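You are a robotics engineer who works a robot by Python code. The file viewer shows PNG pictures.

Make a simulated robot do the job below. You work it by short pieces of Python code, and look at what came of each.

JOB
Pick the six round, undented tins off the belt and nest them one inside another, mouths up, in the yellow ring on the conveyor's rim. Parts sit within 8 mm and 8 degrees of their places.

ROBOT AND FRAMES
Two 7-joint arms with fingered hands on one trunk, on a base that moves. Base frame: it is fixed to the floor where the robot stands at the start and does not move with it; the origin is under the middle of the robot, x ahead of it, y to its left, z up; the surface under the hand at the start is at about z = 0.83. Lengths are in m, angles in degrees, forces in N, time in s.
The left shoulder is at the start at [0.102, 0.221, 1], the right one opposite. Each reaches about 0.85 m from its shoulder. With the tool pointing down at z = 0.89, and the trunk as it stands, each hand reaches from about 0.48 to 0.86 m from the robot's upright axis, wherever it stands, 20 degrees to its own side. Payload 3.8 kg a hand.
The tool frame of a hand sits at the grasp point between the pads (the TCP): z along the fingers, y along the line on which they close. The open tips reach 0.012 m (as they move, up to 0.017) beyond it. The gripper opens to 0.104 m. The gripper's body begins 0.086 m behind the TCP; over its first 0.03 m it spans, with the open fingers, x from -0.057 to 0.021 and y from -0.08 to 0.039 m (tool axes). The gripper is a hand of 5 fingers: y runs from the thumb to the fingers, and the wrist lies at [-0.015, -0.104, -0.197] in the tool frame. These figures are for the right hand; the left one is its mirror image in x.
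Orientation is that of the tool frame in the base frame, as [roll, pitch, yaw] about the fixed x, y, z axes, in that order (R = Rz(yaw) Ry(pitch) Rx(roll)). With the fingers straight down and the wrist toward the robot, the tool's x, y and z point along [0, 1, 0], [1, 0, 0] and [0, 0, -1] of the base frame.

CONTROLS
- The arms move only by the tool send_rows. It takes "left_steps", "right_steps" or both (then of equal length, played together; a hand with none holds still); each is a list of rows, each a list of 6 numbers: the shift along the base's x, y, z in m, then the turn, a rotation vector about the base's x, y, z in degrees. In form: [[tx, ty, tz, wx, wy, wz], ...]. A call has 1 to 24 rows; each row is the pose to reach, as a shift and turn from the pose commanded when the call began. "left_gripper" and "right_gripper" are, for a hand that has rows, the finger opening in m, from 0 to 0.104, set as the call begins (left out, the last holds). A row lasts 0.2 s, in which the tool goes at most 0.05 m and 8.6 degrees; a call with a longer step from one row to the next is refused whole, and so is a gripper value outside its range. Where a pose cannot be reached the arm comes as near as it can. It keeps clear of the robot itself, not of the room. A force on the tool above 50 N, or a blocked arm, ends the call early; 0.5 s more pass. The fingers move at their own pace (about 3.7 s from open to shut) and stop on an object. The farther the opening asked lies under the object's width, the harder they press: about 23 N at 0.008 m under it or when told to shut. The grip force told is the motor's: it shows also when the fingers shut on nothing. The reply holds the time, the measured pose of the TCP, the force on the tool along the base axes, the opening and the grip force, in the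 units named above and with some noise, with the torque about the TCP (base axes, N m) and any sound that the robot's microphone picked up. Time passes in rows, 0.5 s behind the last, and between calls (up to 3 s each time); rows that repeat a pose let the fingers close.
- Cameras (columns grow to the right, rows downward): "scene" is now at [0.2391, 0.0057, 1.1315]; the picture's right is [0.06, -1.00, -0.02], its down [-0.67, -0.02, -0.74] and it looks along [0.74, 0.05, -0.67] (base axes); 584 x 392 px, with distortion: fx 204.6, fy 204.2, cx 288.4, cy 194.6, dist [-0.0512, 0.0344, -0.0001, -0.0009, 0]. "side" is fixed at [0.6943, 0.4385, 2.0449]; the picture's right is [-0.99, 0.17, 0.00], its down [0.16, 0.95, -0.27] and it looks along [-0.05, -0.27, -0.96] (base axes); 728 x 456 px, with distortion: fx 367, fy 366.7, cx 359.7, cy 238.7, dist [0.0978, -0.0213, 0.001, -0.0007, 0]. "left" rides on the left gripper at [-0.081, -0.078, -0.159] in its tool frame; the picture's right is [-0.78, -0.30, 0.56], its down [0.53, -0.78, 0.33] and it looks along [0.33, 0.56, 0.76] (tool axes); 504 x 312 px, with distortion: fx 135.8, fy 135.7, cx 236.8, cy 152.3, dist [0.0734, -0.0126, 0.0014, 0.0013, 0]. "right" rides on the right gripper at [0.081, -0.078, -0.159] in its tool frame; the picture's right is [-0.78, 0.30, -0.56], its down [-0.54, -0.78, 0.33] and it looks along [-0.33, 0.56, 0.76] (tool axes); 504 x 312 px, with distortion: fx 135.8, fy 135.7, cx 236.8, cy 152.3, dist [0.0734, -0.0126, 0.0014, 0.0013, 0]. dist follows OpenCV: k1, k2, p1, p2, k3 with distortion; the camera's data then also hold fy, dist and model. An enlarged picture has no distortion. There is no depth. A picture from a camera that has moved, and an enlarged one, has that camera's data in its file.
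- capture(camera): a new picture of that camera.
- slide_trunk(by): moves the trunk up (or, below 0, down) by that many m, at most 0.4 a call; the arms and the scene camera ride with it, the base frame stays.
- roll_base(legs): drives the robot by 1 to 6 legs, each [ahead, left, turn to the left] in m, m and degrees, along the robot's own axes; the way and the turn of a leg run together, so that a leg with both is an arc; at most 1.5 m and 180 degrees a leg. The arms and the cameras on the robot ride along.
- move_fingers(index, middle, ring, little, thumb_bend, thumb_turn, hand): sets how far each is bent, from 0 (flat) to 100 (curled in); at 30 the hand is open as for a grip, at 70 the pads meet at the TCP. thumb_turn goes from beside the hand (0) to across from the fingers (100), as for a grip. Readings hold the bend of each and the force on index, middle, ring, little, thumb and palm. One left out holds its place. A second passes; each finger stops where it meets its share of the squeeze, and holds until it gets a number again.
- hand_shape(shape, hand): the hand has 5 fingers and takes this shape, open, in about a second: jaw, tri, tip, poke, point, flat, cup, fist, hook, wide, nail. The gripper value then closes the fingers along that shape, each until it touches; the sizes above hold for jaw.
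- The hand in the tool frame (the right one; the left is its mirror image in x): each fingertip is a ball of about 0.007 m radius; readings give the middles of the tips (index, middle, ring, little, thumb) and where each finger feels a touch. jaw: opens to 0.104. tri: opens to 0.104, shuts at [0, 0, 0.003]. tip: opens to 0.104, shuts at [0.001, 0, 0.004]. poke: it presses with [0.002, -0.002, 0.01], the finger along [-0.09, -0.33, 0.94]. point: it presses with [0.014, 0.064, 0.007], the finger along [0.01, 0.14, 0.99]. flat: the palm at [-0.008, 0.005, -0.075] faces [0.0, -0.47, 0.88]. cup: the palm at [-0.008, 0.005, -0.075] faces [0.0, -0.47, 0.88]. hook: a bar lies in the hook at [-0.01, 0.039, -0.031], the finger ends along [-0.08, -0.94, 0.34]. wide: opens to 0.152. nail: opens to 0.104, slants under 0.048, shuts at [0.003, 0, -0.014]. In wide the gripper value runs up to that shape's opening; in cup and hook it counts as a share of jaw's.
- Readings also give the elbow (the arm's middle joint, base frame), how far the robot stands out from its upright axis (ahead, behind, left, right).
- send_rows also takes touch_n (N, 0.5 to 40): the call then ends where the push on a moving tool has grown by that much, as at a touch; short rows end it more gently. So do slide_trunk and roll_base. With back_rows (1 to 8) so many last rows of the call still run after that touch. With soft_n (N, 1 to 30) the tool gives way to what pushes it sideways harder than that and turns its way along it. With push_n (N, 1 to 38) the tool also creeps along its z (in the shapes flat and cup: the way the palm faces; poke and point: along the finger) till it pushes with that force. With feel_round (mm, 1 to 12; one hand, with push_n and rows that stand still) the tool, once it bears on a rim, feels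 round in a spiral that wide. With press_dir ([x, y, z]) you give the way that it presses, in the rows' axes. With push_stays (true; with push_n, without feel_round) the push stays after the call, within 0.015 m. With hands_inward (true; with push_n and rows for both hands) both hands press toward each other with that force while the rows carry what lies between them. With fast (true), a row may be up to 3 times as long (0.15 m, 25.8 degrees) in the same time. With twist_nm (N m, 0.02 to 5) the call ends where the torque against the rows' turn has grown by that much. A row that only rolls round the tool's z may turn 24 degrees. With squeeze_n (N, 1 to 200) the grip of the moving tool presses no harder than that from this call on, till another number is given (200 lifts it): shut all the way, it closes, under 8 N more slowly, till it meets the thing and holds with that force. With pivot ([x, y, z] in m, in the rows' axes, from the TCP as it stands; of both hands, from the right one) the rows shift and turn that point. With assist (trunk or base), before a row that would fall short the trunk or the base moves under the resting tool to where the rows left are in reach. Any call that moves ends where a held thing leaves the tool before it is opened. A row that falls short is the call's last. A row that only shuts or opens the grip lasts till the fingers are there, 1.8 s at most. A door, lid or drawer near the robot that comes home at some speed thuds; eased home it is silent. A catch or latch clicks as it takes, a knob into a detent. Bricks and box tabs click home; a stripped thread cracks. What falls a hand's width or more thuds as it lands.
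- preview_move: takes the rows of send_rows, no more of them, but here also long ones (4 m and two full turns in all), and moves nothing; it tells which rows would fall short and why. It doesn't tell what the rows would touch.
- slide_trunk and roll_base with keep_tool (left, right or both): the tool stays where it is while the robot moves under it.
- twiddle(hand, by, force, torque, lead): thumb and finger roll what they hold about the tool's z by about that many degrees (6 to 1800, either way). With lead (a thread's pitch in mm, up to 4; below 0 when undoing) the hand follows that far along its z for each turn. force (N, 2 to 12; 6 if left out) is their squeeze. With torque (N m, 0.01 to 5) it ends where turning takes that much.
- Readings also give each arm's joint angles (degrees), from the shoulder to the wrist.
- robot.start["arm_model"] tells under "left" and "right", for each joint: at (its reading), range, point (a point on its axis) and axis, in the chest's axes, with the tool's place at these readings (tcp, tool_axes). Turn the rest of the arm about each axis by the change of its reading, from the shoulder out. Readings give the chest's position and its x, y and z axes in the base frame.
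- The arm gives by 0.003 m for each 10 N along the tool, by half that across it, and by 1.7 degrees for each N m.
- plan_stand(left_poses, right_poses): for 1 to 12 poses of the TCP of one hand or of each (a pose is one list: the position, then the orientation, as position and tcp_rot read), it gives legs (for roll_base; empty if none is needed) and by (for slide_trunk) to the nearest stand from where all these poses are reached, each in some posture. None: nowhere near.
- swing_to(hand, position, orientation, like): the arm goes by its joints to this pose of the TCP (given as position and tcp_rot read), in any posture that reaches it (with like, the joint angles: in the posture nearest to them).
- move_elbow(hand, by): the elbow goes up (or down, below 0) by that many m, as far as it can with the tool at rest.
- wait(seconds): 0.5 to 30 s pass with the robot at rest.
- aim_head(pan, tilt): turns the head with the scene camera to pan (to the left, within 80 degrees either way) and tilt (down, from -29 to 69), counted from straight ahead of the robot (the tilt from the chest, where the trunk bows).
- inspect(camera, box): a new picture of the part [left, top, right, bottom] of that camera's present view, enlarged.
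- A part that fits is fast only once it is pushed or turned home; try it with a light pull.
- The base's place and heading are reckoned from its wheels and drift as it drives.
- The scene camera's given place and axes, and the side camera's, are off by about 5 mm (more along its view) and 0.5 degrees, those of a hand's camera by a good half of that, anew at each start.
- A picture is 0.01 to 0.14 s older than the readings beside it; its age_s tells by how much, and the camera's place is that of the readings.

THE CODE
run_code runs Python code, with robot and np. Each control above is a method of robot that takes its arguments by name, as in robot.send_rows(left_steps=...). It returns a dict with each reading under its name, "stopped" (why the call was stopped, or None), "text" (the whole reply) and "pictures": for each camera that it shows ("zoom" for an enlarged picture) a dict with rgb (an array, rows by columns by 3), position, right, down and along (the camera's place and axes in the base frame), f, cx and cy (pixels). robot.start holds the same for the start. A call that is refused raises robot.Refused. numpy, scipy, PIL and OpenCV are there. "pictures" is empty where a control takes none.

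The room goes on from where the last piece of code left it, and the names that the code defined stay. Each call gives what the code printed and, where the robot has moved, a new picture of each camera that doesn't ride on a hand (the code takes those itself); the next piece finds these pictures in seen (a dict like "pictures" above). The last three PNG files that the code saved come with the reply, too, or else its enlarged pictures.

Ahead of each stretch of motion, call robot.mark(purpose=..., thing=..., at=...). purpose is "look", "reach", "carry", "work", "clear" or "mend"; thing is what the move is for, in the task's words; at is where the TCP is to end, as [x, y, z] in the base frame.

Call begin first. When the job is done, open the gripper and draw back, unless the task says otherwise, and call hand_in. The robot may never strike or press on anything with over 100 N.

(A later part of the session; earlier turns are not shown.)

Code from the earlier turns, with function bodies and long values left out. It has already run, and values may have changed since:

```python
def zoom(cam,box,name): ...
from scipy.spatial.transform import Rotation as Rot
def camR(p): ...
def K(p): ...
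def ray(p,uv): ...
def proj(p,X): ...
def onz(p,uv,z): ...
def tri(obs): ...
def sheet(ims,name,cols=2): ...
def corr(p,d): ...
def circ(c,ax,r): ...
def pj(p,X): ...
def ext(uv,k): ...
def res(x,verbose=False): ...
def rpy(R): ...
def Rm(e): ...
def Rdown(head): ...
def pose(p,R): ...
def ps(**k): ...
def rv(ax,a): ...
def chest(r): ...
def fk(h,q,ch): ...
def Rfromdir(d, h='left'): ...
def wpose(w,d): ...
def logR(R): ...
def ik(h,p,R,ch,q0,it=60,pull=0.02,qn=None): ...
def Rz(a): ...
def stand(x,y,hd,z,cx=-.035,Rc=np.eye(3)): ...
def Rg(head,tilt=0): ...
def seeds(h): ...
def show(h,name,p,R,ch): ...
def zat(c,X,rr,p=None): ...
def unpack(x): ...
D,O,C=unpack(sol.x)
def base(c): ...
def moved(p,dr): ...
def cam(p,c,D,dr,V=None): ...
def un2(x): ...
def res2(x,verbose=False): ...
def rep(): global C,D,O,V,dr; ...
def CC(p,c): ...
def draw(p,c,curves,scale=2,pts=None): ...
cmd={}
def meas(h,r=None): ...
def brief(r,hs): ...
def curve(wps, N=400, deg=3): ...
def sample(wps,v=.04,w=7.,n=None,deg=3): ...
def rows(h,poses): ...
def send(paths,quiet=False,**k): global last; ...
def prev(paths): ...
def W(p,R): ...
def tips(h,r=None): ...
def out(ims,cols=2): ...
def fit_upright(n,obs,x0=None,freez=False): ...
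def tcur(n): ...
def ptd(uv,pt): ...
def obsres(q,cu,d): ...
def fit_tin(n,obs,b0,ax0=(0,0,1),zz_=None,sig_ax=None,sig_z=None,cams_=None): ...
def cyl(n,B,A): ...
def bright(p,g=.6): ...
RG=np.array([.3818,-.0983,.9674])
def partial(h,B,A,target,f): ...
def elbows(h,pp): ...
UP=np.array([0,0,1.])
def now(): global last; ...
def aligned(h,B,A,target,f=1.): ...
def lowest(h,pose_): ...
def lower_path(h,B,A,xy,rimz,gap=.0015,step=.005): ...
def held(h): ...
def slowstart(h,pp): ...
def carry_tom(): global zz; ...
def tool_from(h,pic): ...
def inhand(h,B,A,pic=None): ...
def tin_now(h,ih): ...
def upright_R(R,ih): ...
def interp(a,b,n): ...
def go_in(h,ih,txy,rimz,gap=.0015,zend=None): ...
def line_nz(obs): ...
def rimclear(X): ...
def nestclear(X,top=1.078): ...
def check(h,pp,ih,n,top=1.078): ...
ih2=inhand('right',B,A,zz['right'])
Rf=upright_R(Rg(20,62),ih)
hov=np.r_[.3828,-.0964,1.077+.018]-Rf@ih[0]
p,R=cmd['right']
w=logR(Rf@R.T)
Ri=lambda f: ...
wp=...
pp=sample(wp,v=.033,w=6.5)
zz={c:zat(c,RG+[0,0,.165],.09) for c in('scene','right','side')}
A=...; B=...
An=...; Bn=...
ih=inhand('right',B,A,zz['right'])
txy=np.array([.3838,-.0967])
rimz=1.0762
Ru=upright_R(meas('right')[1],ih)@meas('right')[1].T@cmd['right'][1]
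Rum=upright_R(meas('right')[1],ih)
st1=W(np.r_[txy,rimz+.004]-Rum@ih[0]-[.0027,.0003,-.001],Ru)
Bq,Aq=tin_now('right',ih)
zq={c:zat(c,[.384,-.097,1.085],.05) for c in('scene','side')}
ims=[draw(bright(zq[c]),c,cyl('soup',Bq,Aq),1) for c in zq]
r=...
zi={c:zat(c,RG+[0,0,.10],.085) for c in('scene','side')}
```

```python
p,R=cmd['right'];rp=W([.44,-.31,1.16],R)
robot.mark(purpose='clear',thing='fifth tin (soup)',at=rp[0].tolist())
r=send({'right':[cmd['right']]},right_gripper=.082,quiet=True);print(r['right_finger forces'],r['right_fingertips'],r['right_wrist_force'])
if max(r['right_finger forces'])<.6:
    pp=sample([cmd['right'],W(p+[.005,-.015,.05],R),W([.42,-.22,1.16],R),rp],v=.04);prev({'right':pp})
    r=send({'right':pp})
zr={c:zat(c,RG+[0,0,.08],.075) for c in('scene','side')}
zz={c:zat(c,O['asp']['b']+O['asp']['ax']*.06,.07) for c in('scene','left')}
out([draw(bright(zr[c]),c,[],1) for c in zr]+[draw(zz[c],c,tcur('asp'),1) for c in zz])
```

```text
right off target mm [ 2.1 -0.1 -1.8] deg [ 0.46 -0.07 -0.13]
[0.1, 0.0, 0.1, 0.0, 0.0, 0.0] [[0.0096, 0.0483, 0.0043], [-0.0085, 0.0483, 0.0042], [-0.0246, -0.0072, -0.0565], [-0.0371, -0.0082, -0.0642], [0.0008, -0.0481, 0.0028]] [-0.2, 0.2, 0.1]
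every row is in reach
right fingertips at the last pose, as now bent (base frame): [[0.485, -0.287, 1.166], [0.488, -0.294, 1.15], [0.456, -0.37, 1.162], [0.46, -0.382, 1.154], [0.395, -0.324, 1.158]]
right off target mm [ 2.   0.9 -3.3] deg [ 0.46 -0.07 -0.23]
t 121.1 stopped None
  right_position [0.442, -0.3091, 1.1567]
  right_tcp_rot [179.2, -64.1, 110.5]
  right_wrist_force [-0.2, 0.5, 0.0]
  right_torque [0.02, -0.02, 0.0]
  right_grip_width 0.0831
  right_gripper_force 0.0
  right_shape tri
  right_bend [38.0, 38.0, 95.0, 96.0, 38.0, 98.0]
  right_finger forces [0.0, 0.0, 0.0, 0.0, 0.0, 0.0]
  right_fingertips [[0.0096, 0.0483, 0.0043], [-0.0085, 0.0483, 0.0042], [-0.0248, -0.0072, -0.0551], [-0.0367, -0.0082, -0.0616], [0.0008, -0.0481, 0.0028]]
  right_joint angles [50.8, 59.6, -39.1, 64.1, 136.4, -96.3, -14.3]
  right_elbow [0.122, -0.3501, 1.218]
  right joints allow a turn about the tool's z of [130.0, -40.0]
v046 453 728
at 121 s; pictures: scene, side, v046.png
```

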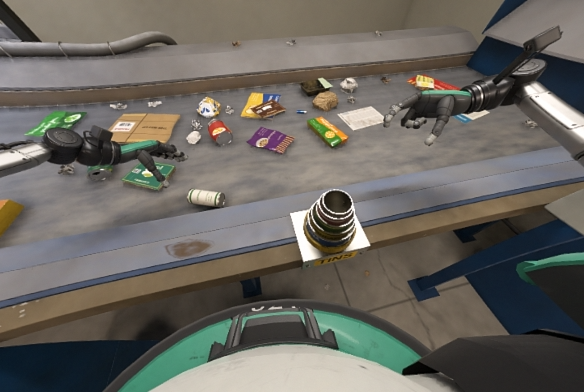

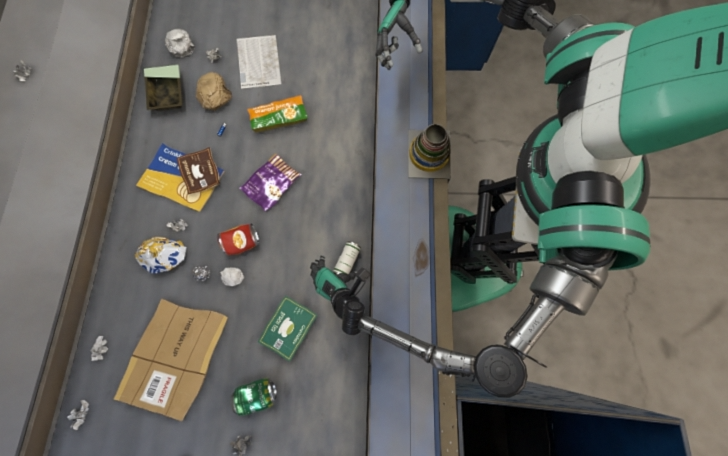

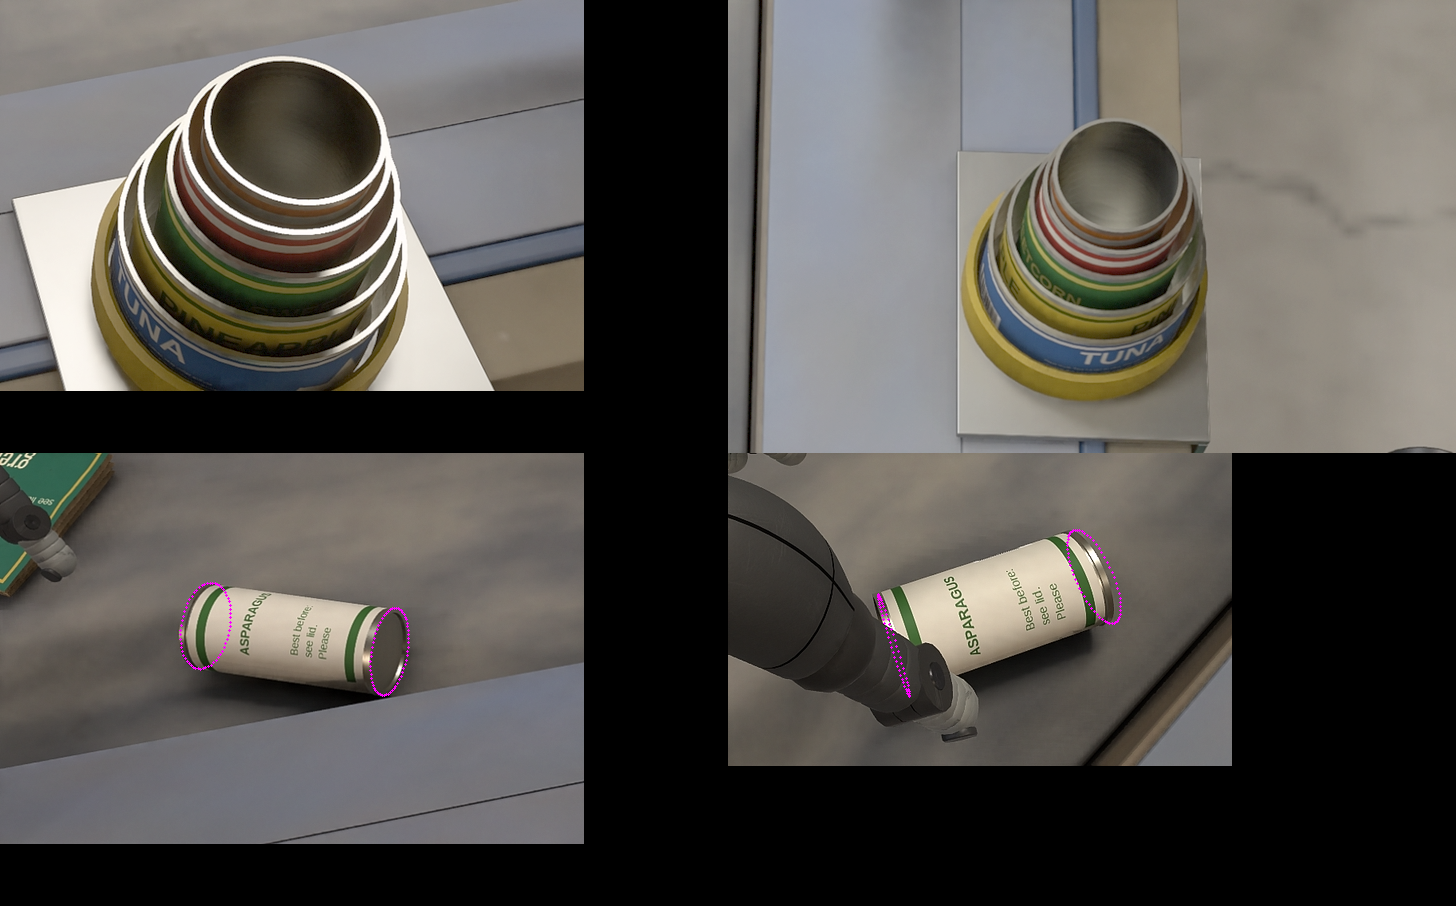

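```python
Bs,As=fit_tin('soup',{('scene',1):dict(l=204,r=387,t=56,b=205),('side',1):dict(l=325,r=454,t=118,b=234)},RG+[0,0,.015],zz_=zr,sig_ax=.05,sig_z=.003)
o=O['asp'];ua=o['ax'];hd_a=np.degrees(np.arctan2(ua[1],ua[0]))-90;ma=o['b']+ua*o['h']
al=38;Ra=Rg(hd_a,-al);ga=ma-ua*.014-Ra@[0,0,.004]
iha=(Ra.T@(o['b']-ga),Ra.T@ua);print(ga,iha)
def asp_path(start,hd,ih,gap=.017):
    Rf=upright_R(Rg(hd,90-al),ih);hov=np.r_[.3838,-.0964,1.086+gap]-Rf@ih[0]
    p,R=start;w=logR(Rf@R.T);Ri=lambda f:Rot.from_rotvec(w*f).as_matrix()@R
    wp=[start,W(p+[0,0,.09],Ri(.08)),W([.66,.15,1.16],Ri(.55)),W([.48,-.02,1.245],Ri(.93)),W(hov+[0,0,.035],Rf),W(hov,Rf)]
    return sample(wp,v=.036,w=7),np.degrees(np.linalg.norm(w))
for hd in(-120,-135,-150):
    pp,ang=asp_path(W(ga,Ra),hd,iha);end=W(pp[-1][0]-[0,0,.1],pp[-1][1]);print(hd,len(pp),ang)
    prev({'left':[W(ga,Ra)]+pp[1::2]+[pp[-1],end]});check('left',[W(ga,Ra)]+pp[1::2]+[pp[-1],end],iha,'asp',1.086)
    print('cam',end[0]+end[1]@[-.085,-.085,-.168])
```

```text
soup bottom [ 0.3845 -0.0981  0.9837] top [ 0.3845 -0.0981  1.0856] axis [-0.      0.0001  1.    ] res [ 1.8 -1.1  0.7 -1.5  0.9 -0.2  2.  -0.6  0.1 -0.1  0.4] sd [0.3 0.6 0.7] [0.1 0.1]
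[0.7265 0.2142 0.8613] (array([-0.0784, -0.    ,  0.0653]), array([ 0.788 ,  0.    , -0.6157]))
-120 22 117.56548916343374
every row is in reach
left fingertips at the last pose, as now bent (base frame): [[0.352, -0.141, 1.099], [0.361, -0.146, 1.112], [0.367, -0.149, 1.128], [0.364, -0.146, 1.15], [0.41, -0.047, 1.104]]
[[   0.727    0.214    0.861    0.       0.119    0.06     0.054    0.      49.788   51.463  -76.809   56.98   142.876  -39.851  -39.662]
 [   0.724    0.212    0.904    0.031    0.15     0.099    0.083    0.      53.604   58.126  -78.483   68.289  138.812  -37.153  -36.574]
 [   0.712    0.2      0.974    0.036    0.19     0.153    0.129    0.      60.874   66.85   -80.584   84.898  129.642  -33.867  -33.062]
 [   0.693    0.182    1.033    0.064    0.218    0.197    0.176    0.      67.632   72.356  -81.512   97.902  119.418  -32.537  -30.463]
 [   0.67     0.16     1.083    0.09     0.243    0.236    0.213    0.      73.309   75.461  -81.251  108.551  109.277  -32.718  -28.155]
 [   0.642    0.133    1.128    0.113    0.266    0.27     0.241    0.      78.266   76.4    -80.212  117.909   99.191  -34.046  -25.491]
 [   0.606    0.099    1.168    0.134    0.284    0.284    0.264    0.      82.924   74.539  -78.905  126.489   88.28   -36.58   -21.17 ]
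 [   0.56     0.056    1.201    0.14     0.296    0.29     0.247    0.      87.417   68.5    -77.86   133.866   76.161  -41.09   -14.477]
 [   0.509    0.01     1.223    0.093    0.271    0.299    0.216    0.      91.353   57.971  -77.694  138.474   64.867  -47.885   -6.924]
 [   0.455   -0.036    1.235    0.055    0.25     0.287    0.195    0.      94.884   43.819  -78.701  139.794   55.692  -56.26     0.096]
 [   0.399   -0.081    1.231    0.043    0.229    0.263    0.178    0.      97.246   27.847  -81.616  138.099   47.295  -64.296    6.456]
 [   0.381   -0.095    1.205    0.017    0.208    0.237    0.151    0.      95.376   22.606  -85.948  137.628   39.898  -66.212    9.617]
 [   0.381   -0.095    1.205    0.017    0.208    0.237    0.151    0.      95.376   22.606  -85.948  137.628   39.898  -66.212    9.617]
 [   0.381   -0.095    1.105    0.       0.157    0.156    0.055    0.      84.784   22.28  -100.262  136.302   17.706  -63.252   14.529]]
cam [0.2636 0.0711 1.1414]
-135 23 126.37596182637989
every row is in reach
left fingertips at the last pose, as now bent (base frame): [[0.341, -0.131, 1.099], [0.348, -0.138, 1.112], [0.354, -0.144, 1.128], [0.351, -0.14, 1.15], [0.421, -0.055, 1.104]]
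[[  0.727   0.214   0.861   0.      0.119   0.06    0.054   0.     49.788  51.463 -76.809  56.98  142.876 -39.851 -39.662]
 [  0.724   0.212   0.904   0.031   0.149   0.097   0.082   0.     52.973  57.766 -77.672  67.492 139.697 -37.939 -38.076]
 [  0.712   0.2     0.971   0.034   0.185   0.147   0.126   0.     58.179  65.857 -77.784  82.423 133.765 -35.975 -38.678]
 [  0.695   0.184   1.026   0.061   0.21    0.186   0.17    0.     62.328  70.953 -76.745  93.659 128.325 -35.271 -41.15 ]
 [  0.675   0.165   1.073   0.085   0.231   0.22    0.205   0.     65.894  74.087 -75.195 102.798 123.353 -35.299 -44.2  ]
 [  0.651   0.142   1.116   0.106   0.251   0.251   0.233   0.     69.344  75.634 -73.519 110.871 118.282 -35.689 -46.859]
 [  0.62    0.113   1.154   0.126   0.269   0.272   0.255   0.     73.034  75.363 -72.056 118.463 112.083 -36.231 -47.861]
 [  0.581   0.076   1.188   0.142   0.284   0.275   0.272   0.     77.232  72.486 -71.216 125.681 103.494 -37.059 -45.857]
 [  0.533   0.032   1.214   0.115   0.293   0.278   0.238   0.     82.001  65.856 -71.574 131.882  91.76  -38.832 -39.837]
 [  0.481  -0.014   1.231   0.071   0.276   0.286   0.21    0.     86.588  55.685 -73.206 135.767  78.809 -42.177 -31.054]
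 [  0.427  -0.059   1.237   0.049   0.249   0.281   0.19    0.     90.263  42.674 -75.733 137.026  66.282 -47.157 -21.583]
 [  0.384  -0.093   1.216   0.028   0.217   0.247   0.162   0.     89.87   31.644 -80.149 136.812  53.557 -51.017 -14.278]
 [  0.382  -0.094   1.205   0.017   0.209   0.237   0.151   0.     88.567  31.238 -81.475 137.     50.815 -50.844 -13.65 ]
 [  0.382  -0.094   1.105   0.      0.157   0.156   0.055   0.     75.848  32.223 -92.478 135.687  29.224 -45.862 -11.619]]
cam [0.3111 0.0965 1.1414]
-150 24 135.81201576782934
every row is in reach
left fingertips at the last pose, as now bent (base frame): [[0.333, -0.119, 1.099], [0.338, -0.128, 1.112], [0.342, -0.134, 1.128], [0.341, -0.13, 1.15], [0.43, -0.067, 1.104]]
[[  0.727   0.214   0.861   0.      0.119   0.06    0.054   0.     49.788  51.463 -76.809  56.98  142.876 -39.851 -39.662]
 [  0.724   0.212   0.904   0.03    0.147   0.095   0.082   0.     52.396  57.396 -76.88   66.674 140.554 -38.795 -39.523]
 [  0.713   0.201   0.968   0.033   0.181   0.142   0.123   0.     55.837  64.695 -75.279  79.782 137.267 -38.363 -43.415]
 [  0.698   0.186   1.02    0.058   0.202   0.176   0.163   0.     58.122  69.151 -72.813  89.251 135.067 -38.881 -49.287]
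 [  0.679   0.169   1.065   0.08    0.221   0.206   0.197   0.     60.077  71.908 -70.205  96.861 133.387 -39.875 -55.714]
 [  0.658   0.148   1.105   0.101   0.238   0.234   0.225   0.     62.14   73.361 -67.745 103.538 131.617 -41.022 -61.829]
 [  0.632   0.124   1.141   0.119   0.254   0.255   0.247   0.     64.578  73.475 -65.628 109.851 129.072 -42.018 -66.809]
 [  0.599   0.093   1.174   0.136   0.269   0.259   0.266   0.     67.6    71.857 -64.135 116.079 124.965 -42.609 -69.826]
 [  0.558   0.054   1.202   0.139   0.281   0.259   0.262   0.     71.498  67.766 -63.793 122.13  118.37  -42.759 -69.987]
 [  0.508   0.009   1.224   0.092   0.29    0.262   0.229   0.     76.486  60.512 -65.439 127.313 108.675 -42.593 -66.316]
 [  0.455  -0.036   1.235   0.055   0.274   0.27    0.203   0.     81.95   50.838 -69.067 130.534  97.091 -42.374 -59.041]
 [  0.4    -0.08    1.231   0.043   0.236   0.267   0.18    0.     86.32   39.503 -74.404 131.795  83.343 -41.962 -49.233]
 [  0.382  -0.094   1.205   0.017   0.209   0.237   0.151   0.     84.779  36.058 -78.369 132.375  74.696 -40.561 -45.57 ]
 [  0.382  -0.094   1.205   0.017   0.209   0.237   0.151   0.     84.779  36.058 -78.369 132.375  74.696 -40.561 -45.57 ]
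 [  0.382  -0.094   1.105   0.      0.157   0.157   0.056   0.     74.181  37.138 -88.672 131.128  57.691 -33.029 -45.961]]
cam [0.3635 0.1088 1.1414]
at 121 s; pictures: scene, side
```

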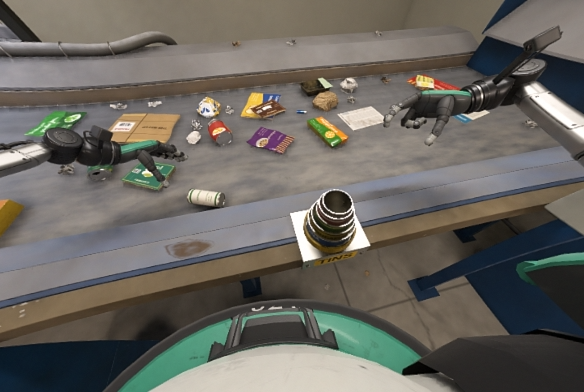

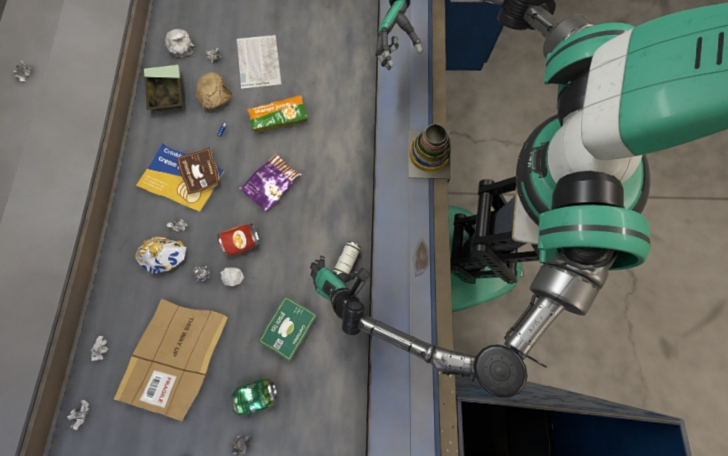

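```python
robot.mark(purpose='reach',thing='smallest tin (asparagus)',at=ga.tolist())
last=robot.hand_shape(shape='tri',hand='left')
pp=sample([cmd['left'],W(ga+[0,0,.085],Ra),W(ga+[0,0,.045],Ra)],v=.025);prev({'left':pp+[W(ga,Ra)]})
r=send({'left':pp},left_gripper=.078)
zz={c:zat(c,o['b']+ua*.07+[0,0,.01],.07) for c in('scene','left','side')}
out([draw(zz[c],c,tcur('asp'),1.1,pts=tips('left')) for c in zz])
```

```text
every row is in reach
left fingertips at the last pose, as now bent (base frame): [[0.768, 0.176, 0.865], [0.777, 0.186, 0.854], [0.75, 0.264, 0.89], [0.754, 0.274, 0.886], [0.676, 0.248, 0.86]]
left off target mm [-1.6  1.4  0.2] deg [-0.01 -0.19 -0.01]
t 123.7 stopped None
  left_position [0.7249, 0.2156, 0.9065]
  left_tcp_rot [179.8, 37.9, 55.6]
  left_wrist_force [0.1, 0.3, 0.2]
  left_torque [-0.02, 0.01, 0.01]
  left_grip_width 0.0798
  left_gripper_force 0.0
  left_shape tri
  left_bend [40.0, 40.0, 95.0, 96.0, 39.0, 99.0]
  left_finger forces [0.1, 0.1, 0.0, 0.0, 0.0, 0.0]
  left_fingertips [[-0.0075, 0.0457, 0.0037], [0.0084, 0.0457, 0.0046], [0.0249, -0.0068, -0.0539], [0.0367, -0.0075, -0.0621], [-0.0003, -0.0466, 0.0026]]
  left_joint angles [52.1, 57.8, -75.7, 66.9, 137.1, -39.1, -30.9]
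  left_elbow [0.4442, 0.5057, 1.1971]
  left joints allow a turn about the tool's z of [40.0, -130.0]
v047 498 801
at 124 s; pictures: scene, side, v047.png
```

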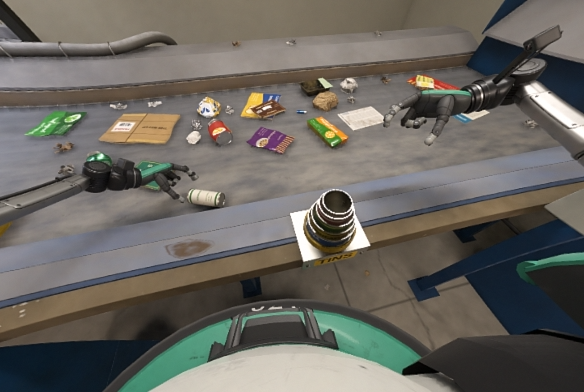

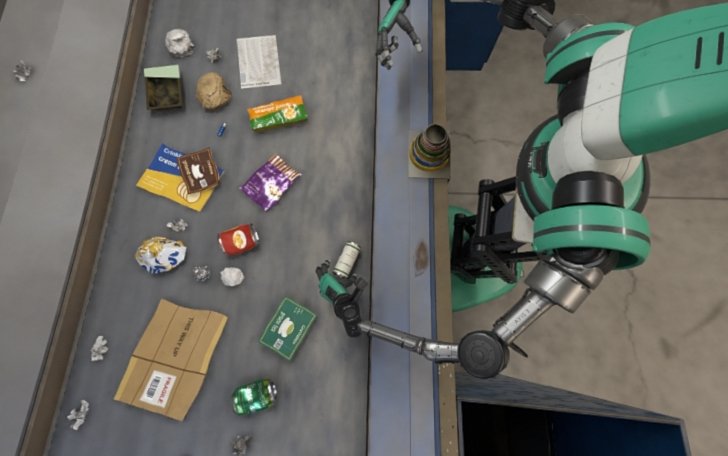

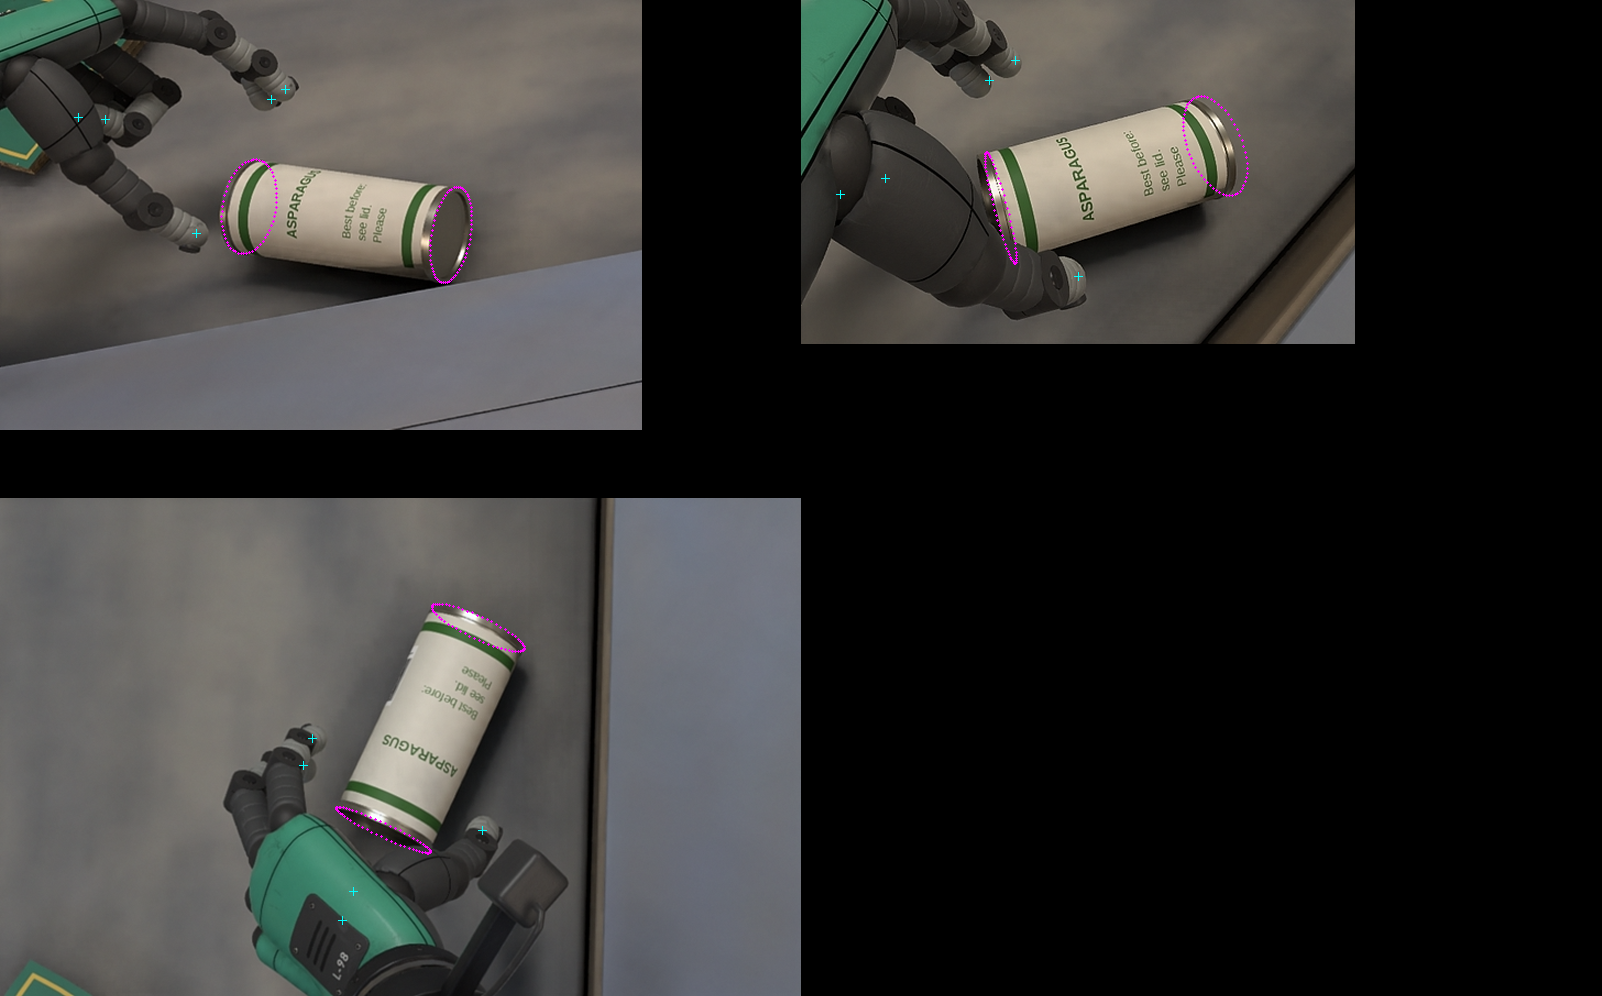

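```python
ga2=ga+[.001,-.001,0]
r=send({'left':sample([cmd['left'],W(ga2,Ra)],v=.015)})
zz={c:zat(c,o['b']+ua*.08+[0,0,.005],.07) for c in('scene','left','side')}
out([draw(zz[c],c,tcur('asp'),1.1,pts=tips('left')) for c in zz])
F=np.array([ua,np.cross(UP,ua),UP]).T;print((tips('left')-ma)@F)
```

```text
left off target mm [-1.6  1.3  1.3] deg [ 0.04 -0.12 -0.17]
t 125.2 stopped None
  left_position [0.7259, 0.2145, 0.8626]
  left_tcp_rot [179.9, 37.9, 55.5]
  left_wrist_force [-0.3, 1.1, -0.6]
  left_torque [-0.02, 0.01, 0.01]
  left_grip_width 0.0798
  left_gripper_force 0.0
  left_shape tri
  left_bend [40.0, 40.0, 95.0, 96.0, 39.0, 99.0]
  left_finger forces [0.0, 0.1, 0.1, 0.0, 0.0, 0.0]
  left_fingertips [[-0.0075, 0.0457, 0.0037], [0.0084, 0.0457, 0.0046], [0.0249, -0.0068, -0.0539], [0.0367, -0.0075, -0.0621], [-0.0003, -0.0466, 0.0026]]
  left_joint angles [48.8, 51.2, -74.8, 56.9, 141.1, -40.2, -39.0]
  left_elbow [0.4467, 0.4789, 1.1741]
  left joints allow a turn about the tool's z of [20.0, -120.0]
v048 498 801
[[-0.02   -0.045   0.0062]
 [-0.008  -0.045  -0.0042]
 [ 0.0411  0.0074  0.0317]
 [ 0.0555  0.008   0.0309]
 [-0.0133  0.0473  0.0026]]
at 125 s; pictures: scene, side, v048.png
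```

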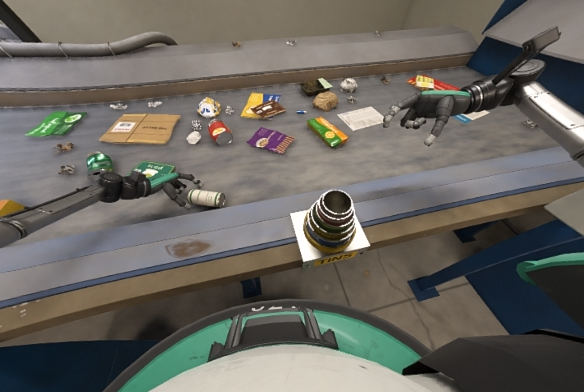

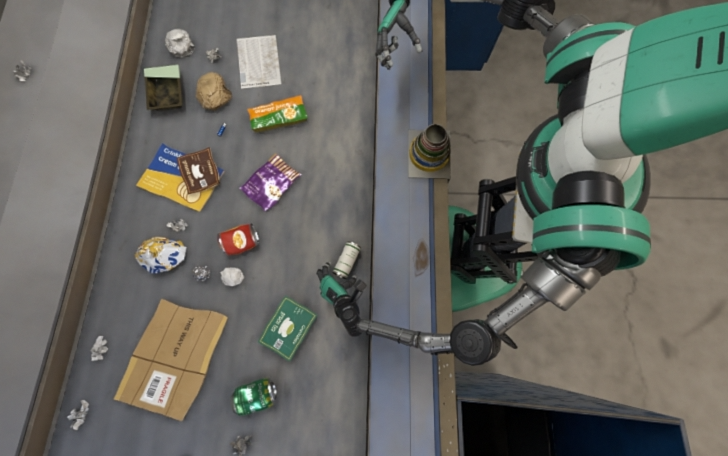

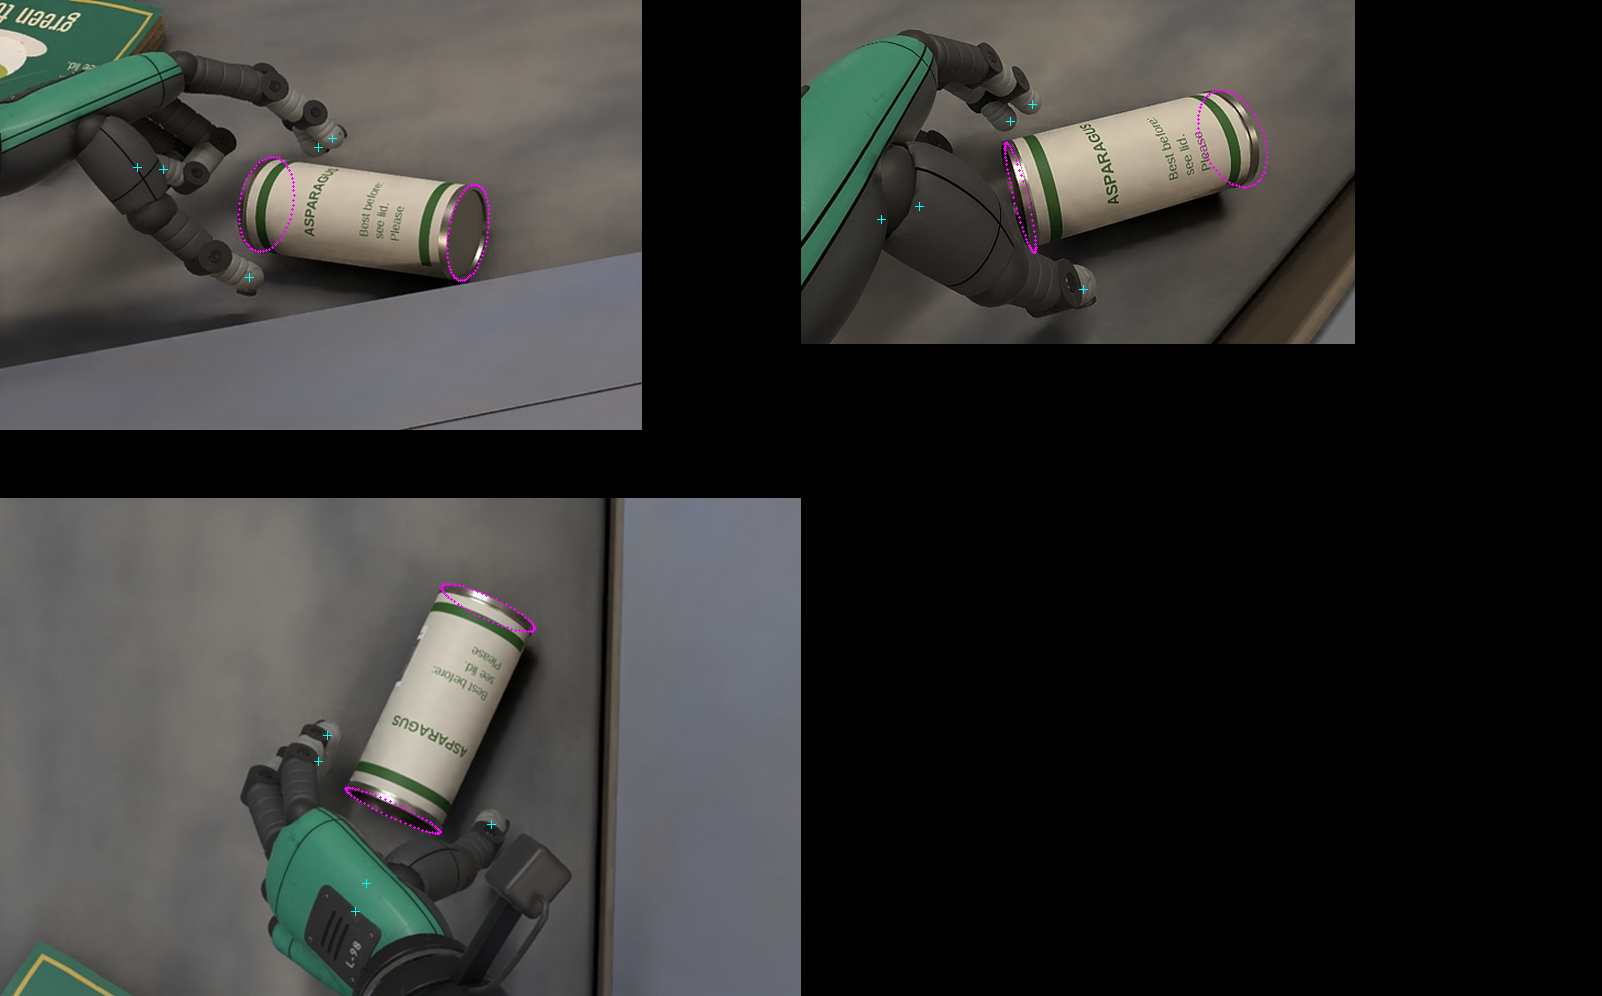

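```python
ga3=ga2+[0,0,-.0017]
r=send({'left':[W(ga3,Ra)]*6},left_gripper=.032,squeeze_n=18)
z0=zat('left',o['b']+ua*.07+[0,0,.005],.07)
ims=[draw(z0,'left',tcur('asp'),1,pts=tips('left'))]
if held('left'):
    ih=inhand('left',o['b'],ua,z0)
    robot.mark(purpose='carry',thing='smallest tin (asparagus)',at=[.383,-.095,1.102])
    r=send({'left':[W(ga3+[0,0,z],Ra) for z in (.003,.010,.02,.034)]})
    Bq,Aq=tin_now('left',ih)
    zz={c:zat(c,Bq+Aq*.06,.07) for c in('scene','left','side')}
    ims+=[draw(zz[c],c,cyl('asp',Bq,Aq),1,pts=tips('left')) for c in zz]
out(ims)
```

```text
left off target mm [-1.1  1.5  0.1] deg [-0.01 -0.19 -0.11]
t 126.9 stopped None
  left_position [0.7264, 0.2147, 0.8597]
  left_tcp_rot [179.8, 37.9, 55.5]
  left_wrist_force [-0.9, 0.2, 0.0]
  left_mean force [-0.34, 0.18, 0.0]
  left_torque [0.0, 0.01, 0.02]
  left_grip_width 0.0422
  left_gripper_force 18.6
  left_shape tri
  left_bend [55.0, 55.0, 99.0, 100.0, 54.0, 100.0]
  left_finger forces [8.2, 9.4, 0.0, 0.0, 18.2, 0.0]
  left_fingertips [[-0.0087, 0.0275, 0.0044], [0.0091, 0.0278, 0.0039], [0.0247, -0.0071, -0.0625], [0.0358, -0.0063, -0.0666], [0.0004, -0.0338, 0.0029]]
  left_touch [[-0.0084, 0.0228, 0.0057], [0.0078, 0.0233, 0.0041], None, None, [0.0003, -0.0286, 0.0027]]
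  left_joint angles [48.6, 51.0, -74.7, 56.5, 141.1, -40.3, -39.3]
  left_elbow [0.4457, 0.4786, 1.1723]
  left joints allow a turn about the tool's z of [20.0, -120.0]
left off target mm [-0.   1.5  2.6] deg [ 0.12 -0.18  0.03]
t 128.3 stopped None
  left_position [0.7275, 0.2147, 0.8962]
  left_tcp_rot [179.9, 37.8, 55.7]
  left_wrist_force [-0.7, -0.6, 0.2]
  left_torque [0.05, -0.02, 0.01]
  left_grip_width 0.0417
  left_gripper_force 17.8
  left_shape tri
  left_bend [55.0, 55.0, 100.0, 100.0, 55.0, 100.0]
  left_finger forces [7.8, 9.6, 0.1, 0.0, 18.1, 0.0]
  left_fingertips [[-0.009, 0.0262, 0.0037], [0.0091, 0.0278, 0.0039], [0.0253, -0.0043, -0.0667], [0.0372, -0.0063, -0.0697], [0.0004, -0.0338, 0.0029]]
  left_touch [[-0.0083, 0.0221, 0.0049], [0.0088, 0.0226, 0.0034], None, None, [0.0001, -0.0279, 0.0024]]
  left_joint angles [51.2, 55.8, -75.5, 64.0, 138.0, -39.4, -33.1]
  left_elbow [0.4439, 0.4965, 1.1904]
  left joints allow a turn about the tool's z of [30.0, -130.0]
v049 453 728
at 128 s; pictures: scene, side, v049.png
```

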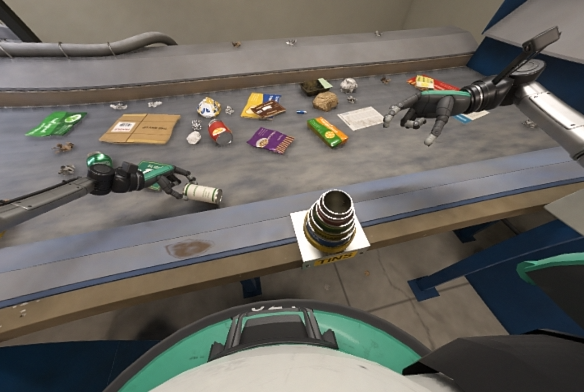

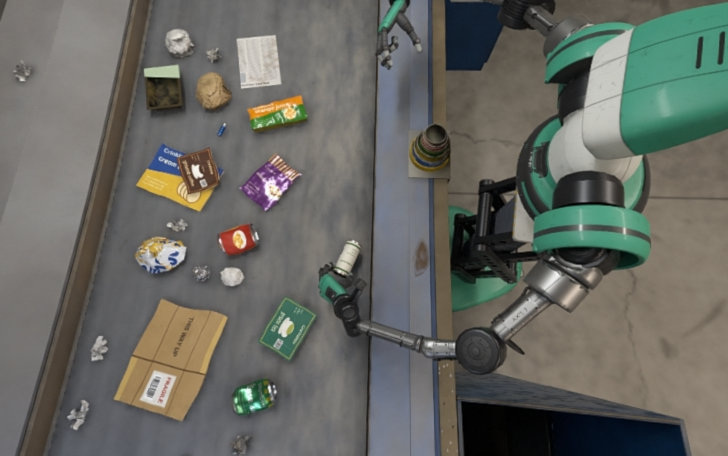

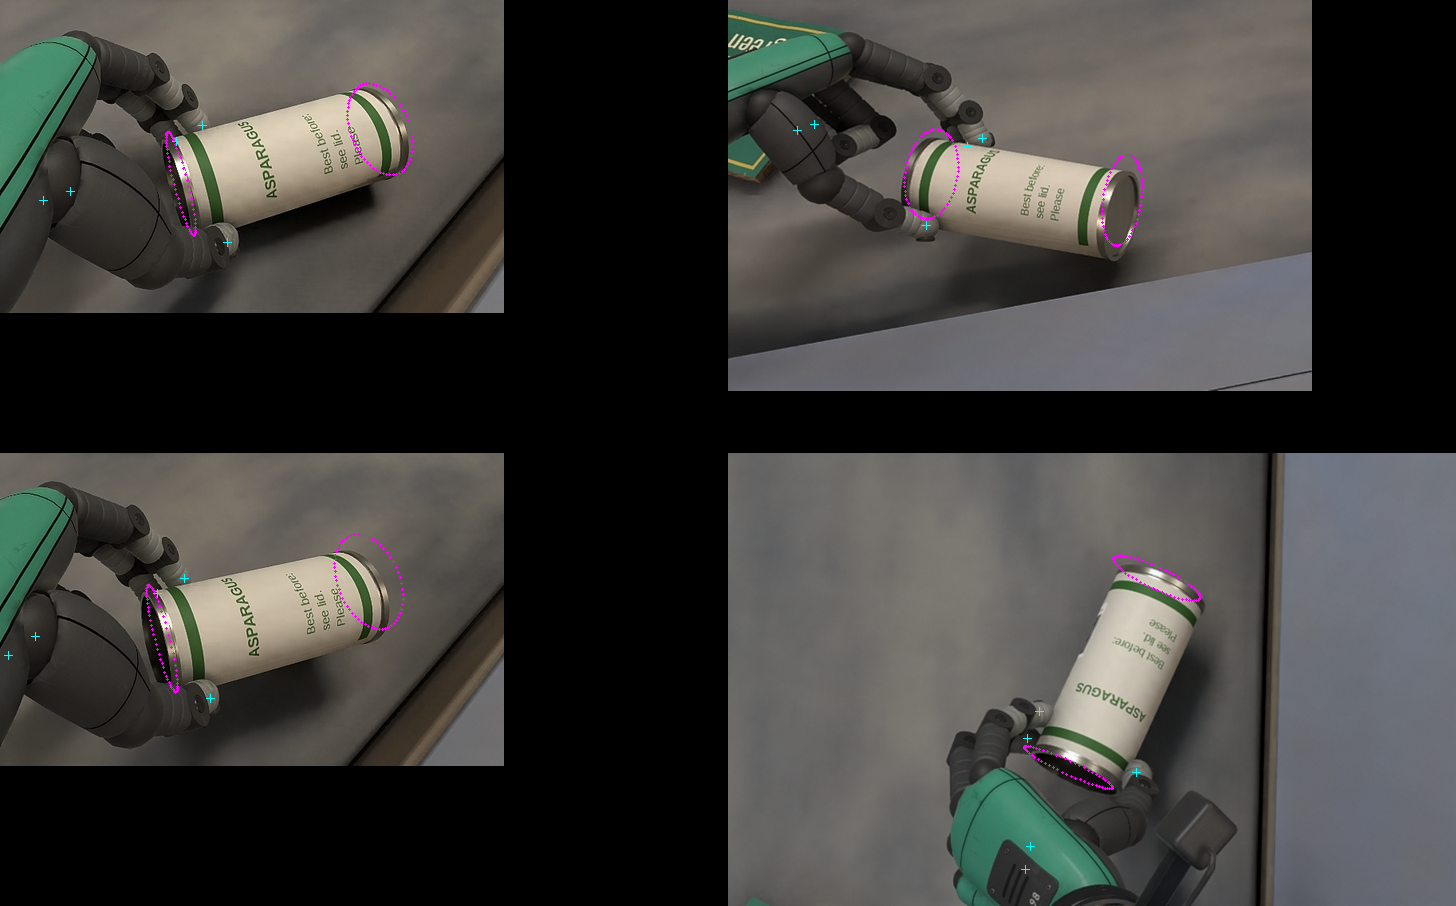

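```python
B,A=fit_tin('asp',{('scene',1):dict(l=173,t=137),('scene',0):dict(r=411,b=261,t=169),('side',1):dict(l=299,b=342),('side',0):dict(t=109,r=477),('left',0):dict(t=97,r=390),('left',1):dict(l=141)},Bq,Aq,sig_ax=5)
ih2=inhand('left',B,A,zz['left']);print(ih,ih2);ih=ih2
pp,ang=asp_path(cmd['left'],-142,ih,.018);print(len(pp),ang);prev({'left':pp})
r=send({'left':pp})
zz={c:zat(c,RG+[0,0,.175],.09) for c in('scene','left','side')}
zz['right']=zat('right',RG+[0,0,.16],.07)
out([draw(bright(zz[c]),c,[],1) for c in zz])
```

```text
asp bottom [0.6701 0.1335 0.8832] top [0.7332 0.2276 0.8907] axis [0.5557 0.8288 0.0658] res [ 1.  -0.5  0.1 -2.7  0.1  0.1  2.9  4.3 -3.6  0.8  1.9  1.6  0.2 -0.7] sd [1.3 0.7 1.7] [0.6 1.5]
(array([-0.0796,  0.0003,  0.0647]), array([ 0.7891, -0.0019, -0.6143])) (array([-0.0713, -0.0023,  0.0709]), array([ 0.7481, -0.0068, -0.6636]))
23 129.3416563406448
every row is in reach
left fingertips at the last pose, as now bent (base frame): [[0.354, -0.106, 1.196], [0.361, -0.116, 1.209], [0.359, -0.064, 1.268], [0.364, -0.067, 1.279], [0.404, -0.074, 1.203]]
left off target mm [-0.6  0.6 -1.1] deg [-0.3   0.1  -0.14]
t 133.3 stopped None
  left_position [0.3773, -0.0931, 1.2033]
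  left_tcp_rot [-179.8, -48.6, -52.3]
  left_wrist_force [0.8, 0.5, -0.9]
  left_torque [0.0, 0.01, 0.01]
  left_grip_width 0.0416
  left_gripper_force 17.7
  left_shape tri
  left_bend [55.0, 55.0, 100.0, 100.0, 55.0, 100.0]
  left_finger forces [8.4, 9.6, 0.1, 0.1, 18.2, 0.1]
  left_fingertips [[-0.0083, 0.0255, 0.0046], [0.0091, 0.0278, 0.0039], [0.0253, -0.0043, -0.0667], [0.0372, -0.0063, -0.0697], [0.0004, -0.0338, 0.0029]]
  left_touch [[-0.0065, 0.022, 0.0043], [0.0087, 0.0218, 0.0045], None, None, [0.0008, -0.0277, 0.0035]]
  left_joint angles [85.9, 32.5, -78.1, 133.9, 64.9, -47.6, -28.8]
  left_elbow [0.5163, 0.3698, 1.2885]
  left joints allow a turn about the tool's z of [150.0, -40.0]
v050 453 728
at 133 s; pictures: scene, side, v050.png
```

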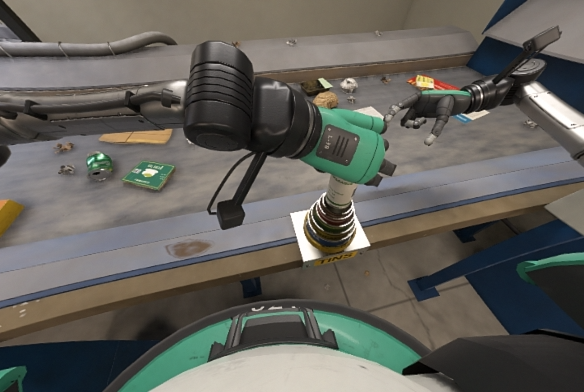

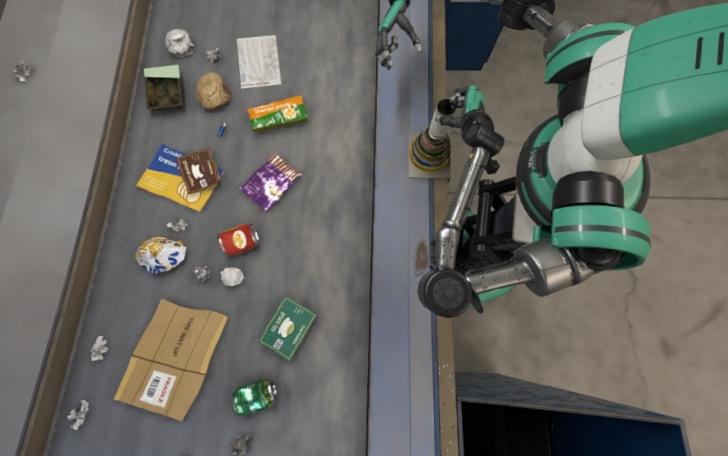

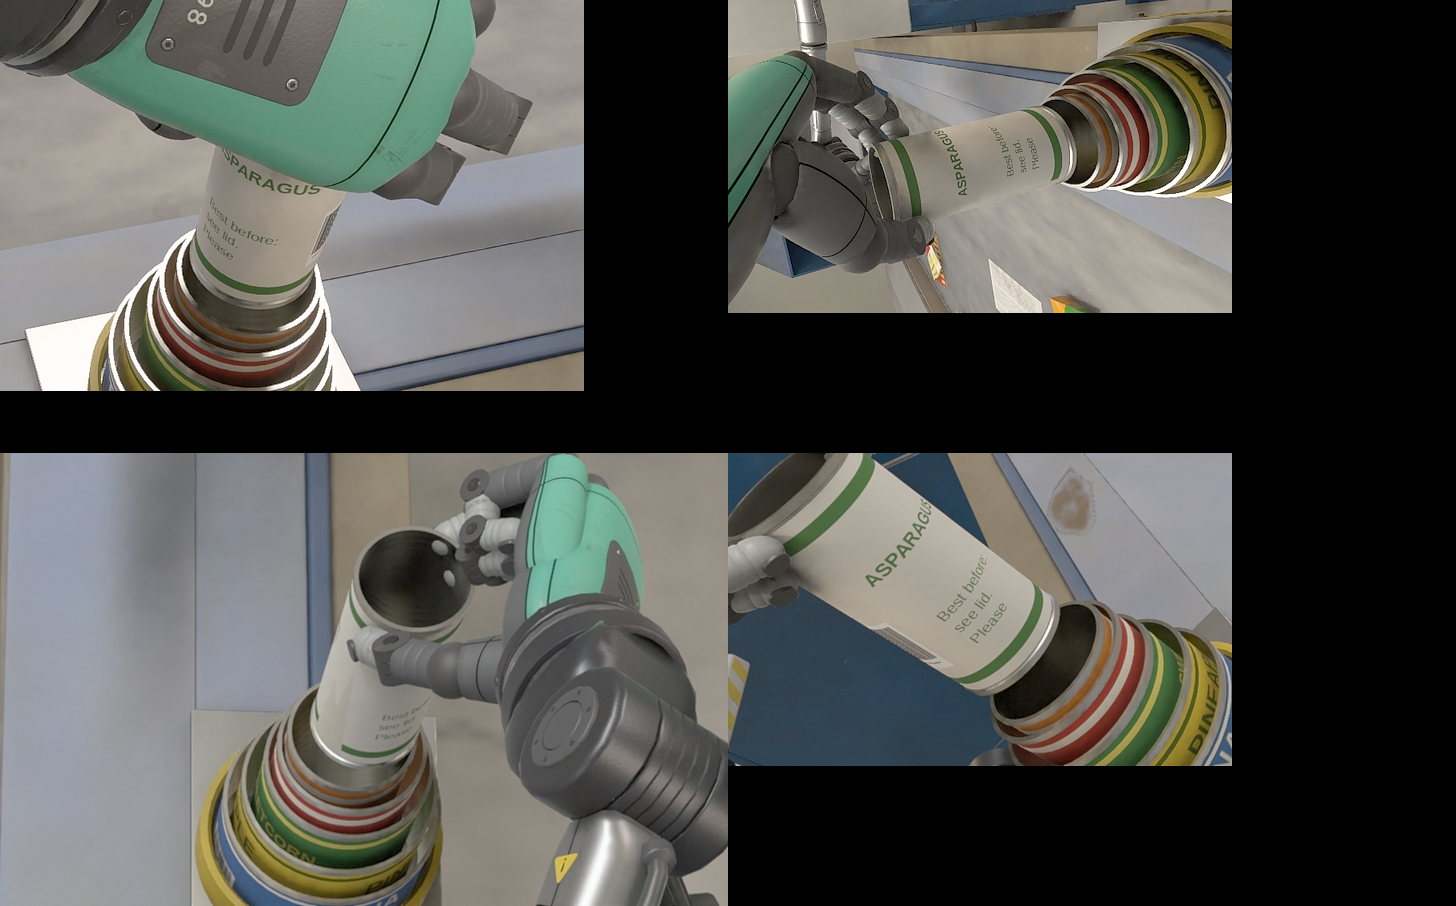

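```python
print(tool_from('left',zz['left'])[0],meas('left')[0],cmd['left'][0],tin_now('left',ih))
oa={('scene',0):dict(l=189,b=310),('side',1):dict(l=351,t=73,b=177),('side',0):dict(l=310,b=314),('left',0):dict(r=349,t=105,b=184),('left',1):dict(l=141),('right',0):dict(r=332,b=243)}
os_={('scene',1):dict(l=177,r=320,b=335),('side',1):dict(l=289,b=341),('left',1):dict(t=95,b=189,r=370),('right',1):dict(l=265,t=149,b=273,r=373)}
B,A=fit_tin('asp',oa,RG+[0,0,.135])
Bn,An=fit_tin('soup',os_,RG+[0,0,.016],sig_ax=.05,sig_z=.002)
# the same, with each picture first shifted onto the soup tin's mouth
cams_={}
for c in zz:
    q=CC(zz[c],c);d=os_[c,1];rr=dict(zip(d,obsres(q,cyl('soup',Bn,An)[0],d)))
    q['cx']-=np.mean([v for k,v in rr.items() if k in 'lr']);q['cy']-=np.mean([v for k,v in rr.items() if k in 'tb']);cams_[c]=q
B2,A2=fit_tin('asp',oa,RG+[0,0,.135],cams_=cams_)
out([draw(bright(zz[c]),cams_[c],cyl('asp',B2,A2)+cyl('soup',Bn,An)[:1],1.3) for c in zz])
```

```text
[ 0.3775 -0.0931  1.203 ] [ 0.3773 -0.0931  1.2033] [ 0.3779 -0.0937  1.2044] (array([ 0.383 , -0.0963,  1.1029]), array([0.0017, 0.0052, 1.    ]))
asp bottom [ 0.3819 -0.0966  1.1006] top [ 0.3846 -0.0961  1.2141] axis [0.0239 0.0049 0.9997] res [ 6.5 -1.8  0.2 -0.7  0.2  0.6  0.9  1.5  1.3 -1.6  3.2 -0.4 -0.6] sd [0.4 0.6 0.5] [0.3 0.4]
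soup bottom [ 0.3842 -0.0989  0.9809] top [ 0.3842 -0.0989  1.0828] axis [-0. -0.  1.] res [ 1.9  0.2  1.1 -1.4 -0.5  2.1 -1.9  9.1 -0.4 -0.1 -3.2 -0.4  0.   0.  -1.2] sd [0.3 0.4 0.4] [0.  0.1]
asp bottom [ 0.3826 -0.0945  1.0987] top [ 0.3846 -0.0974  1.2122] axis [ 0.0176 -0.0251  0.9995] res [-0.  -0.1  0.1  1.2 -0.5  0.9  6.7 -3.2  1.6 -0.6 -2.4  2.4  0.2] sd [0.5 0.5 0.7] [0.4 0.4]
v051 589 946
at 133 s; pictures: v051.png
```

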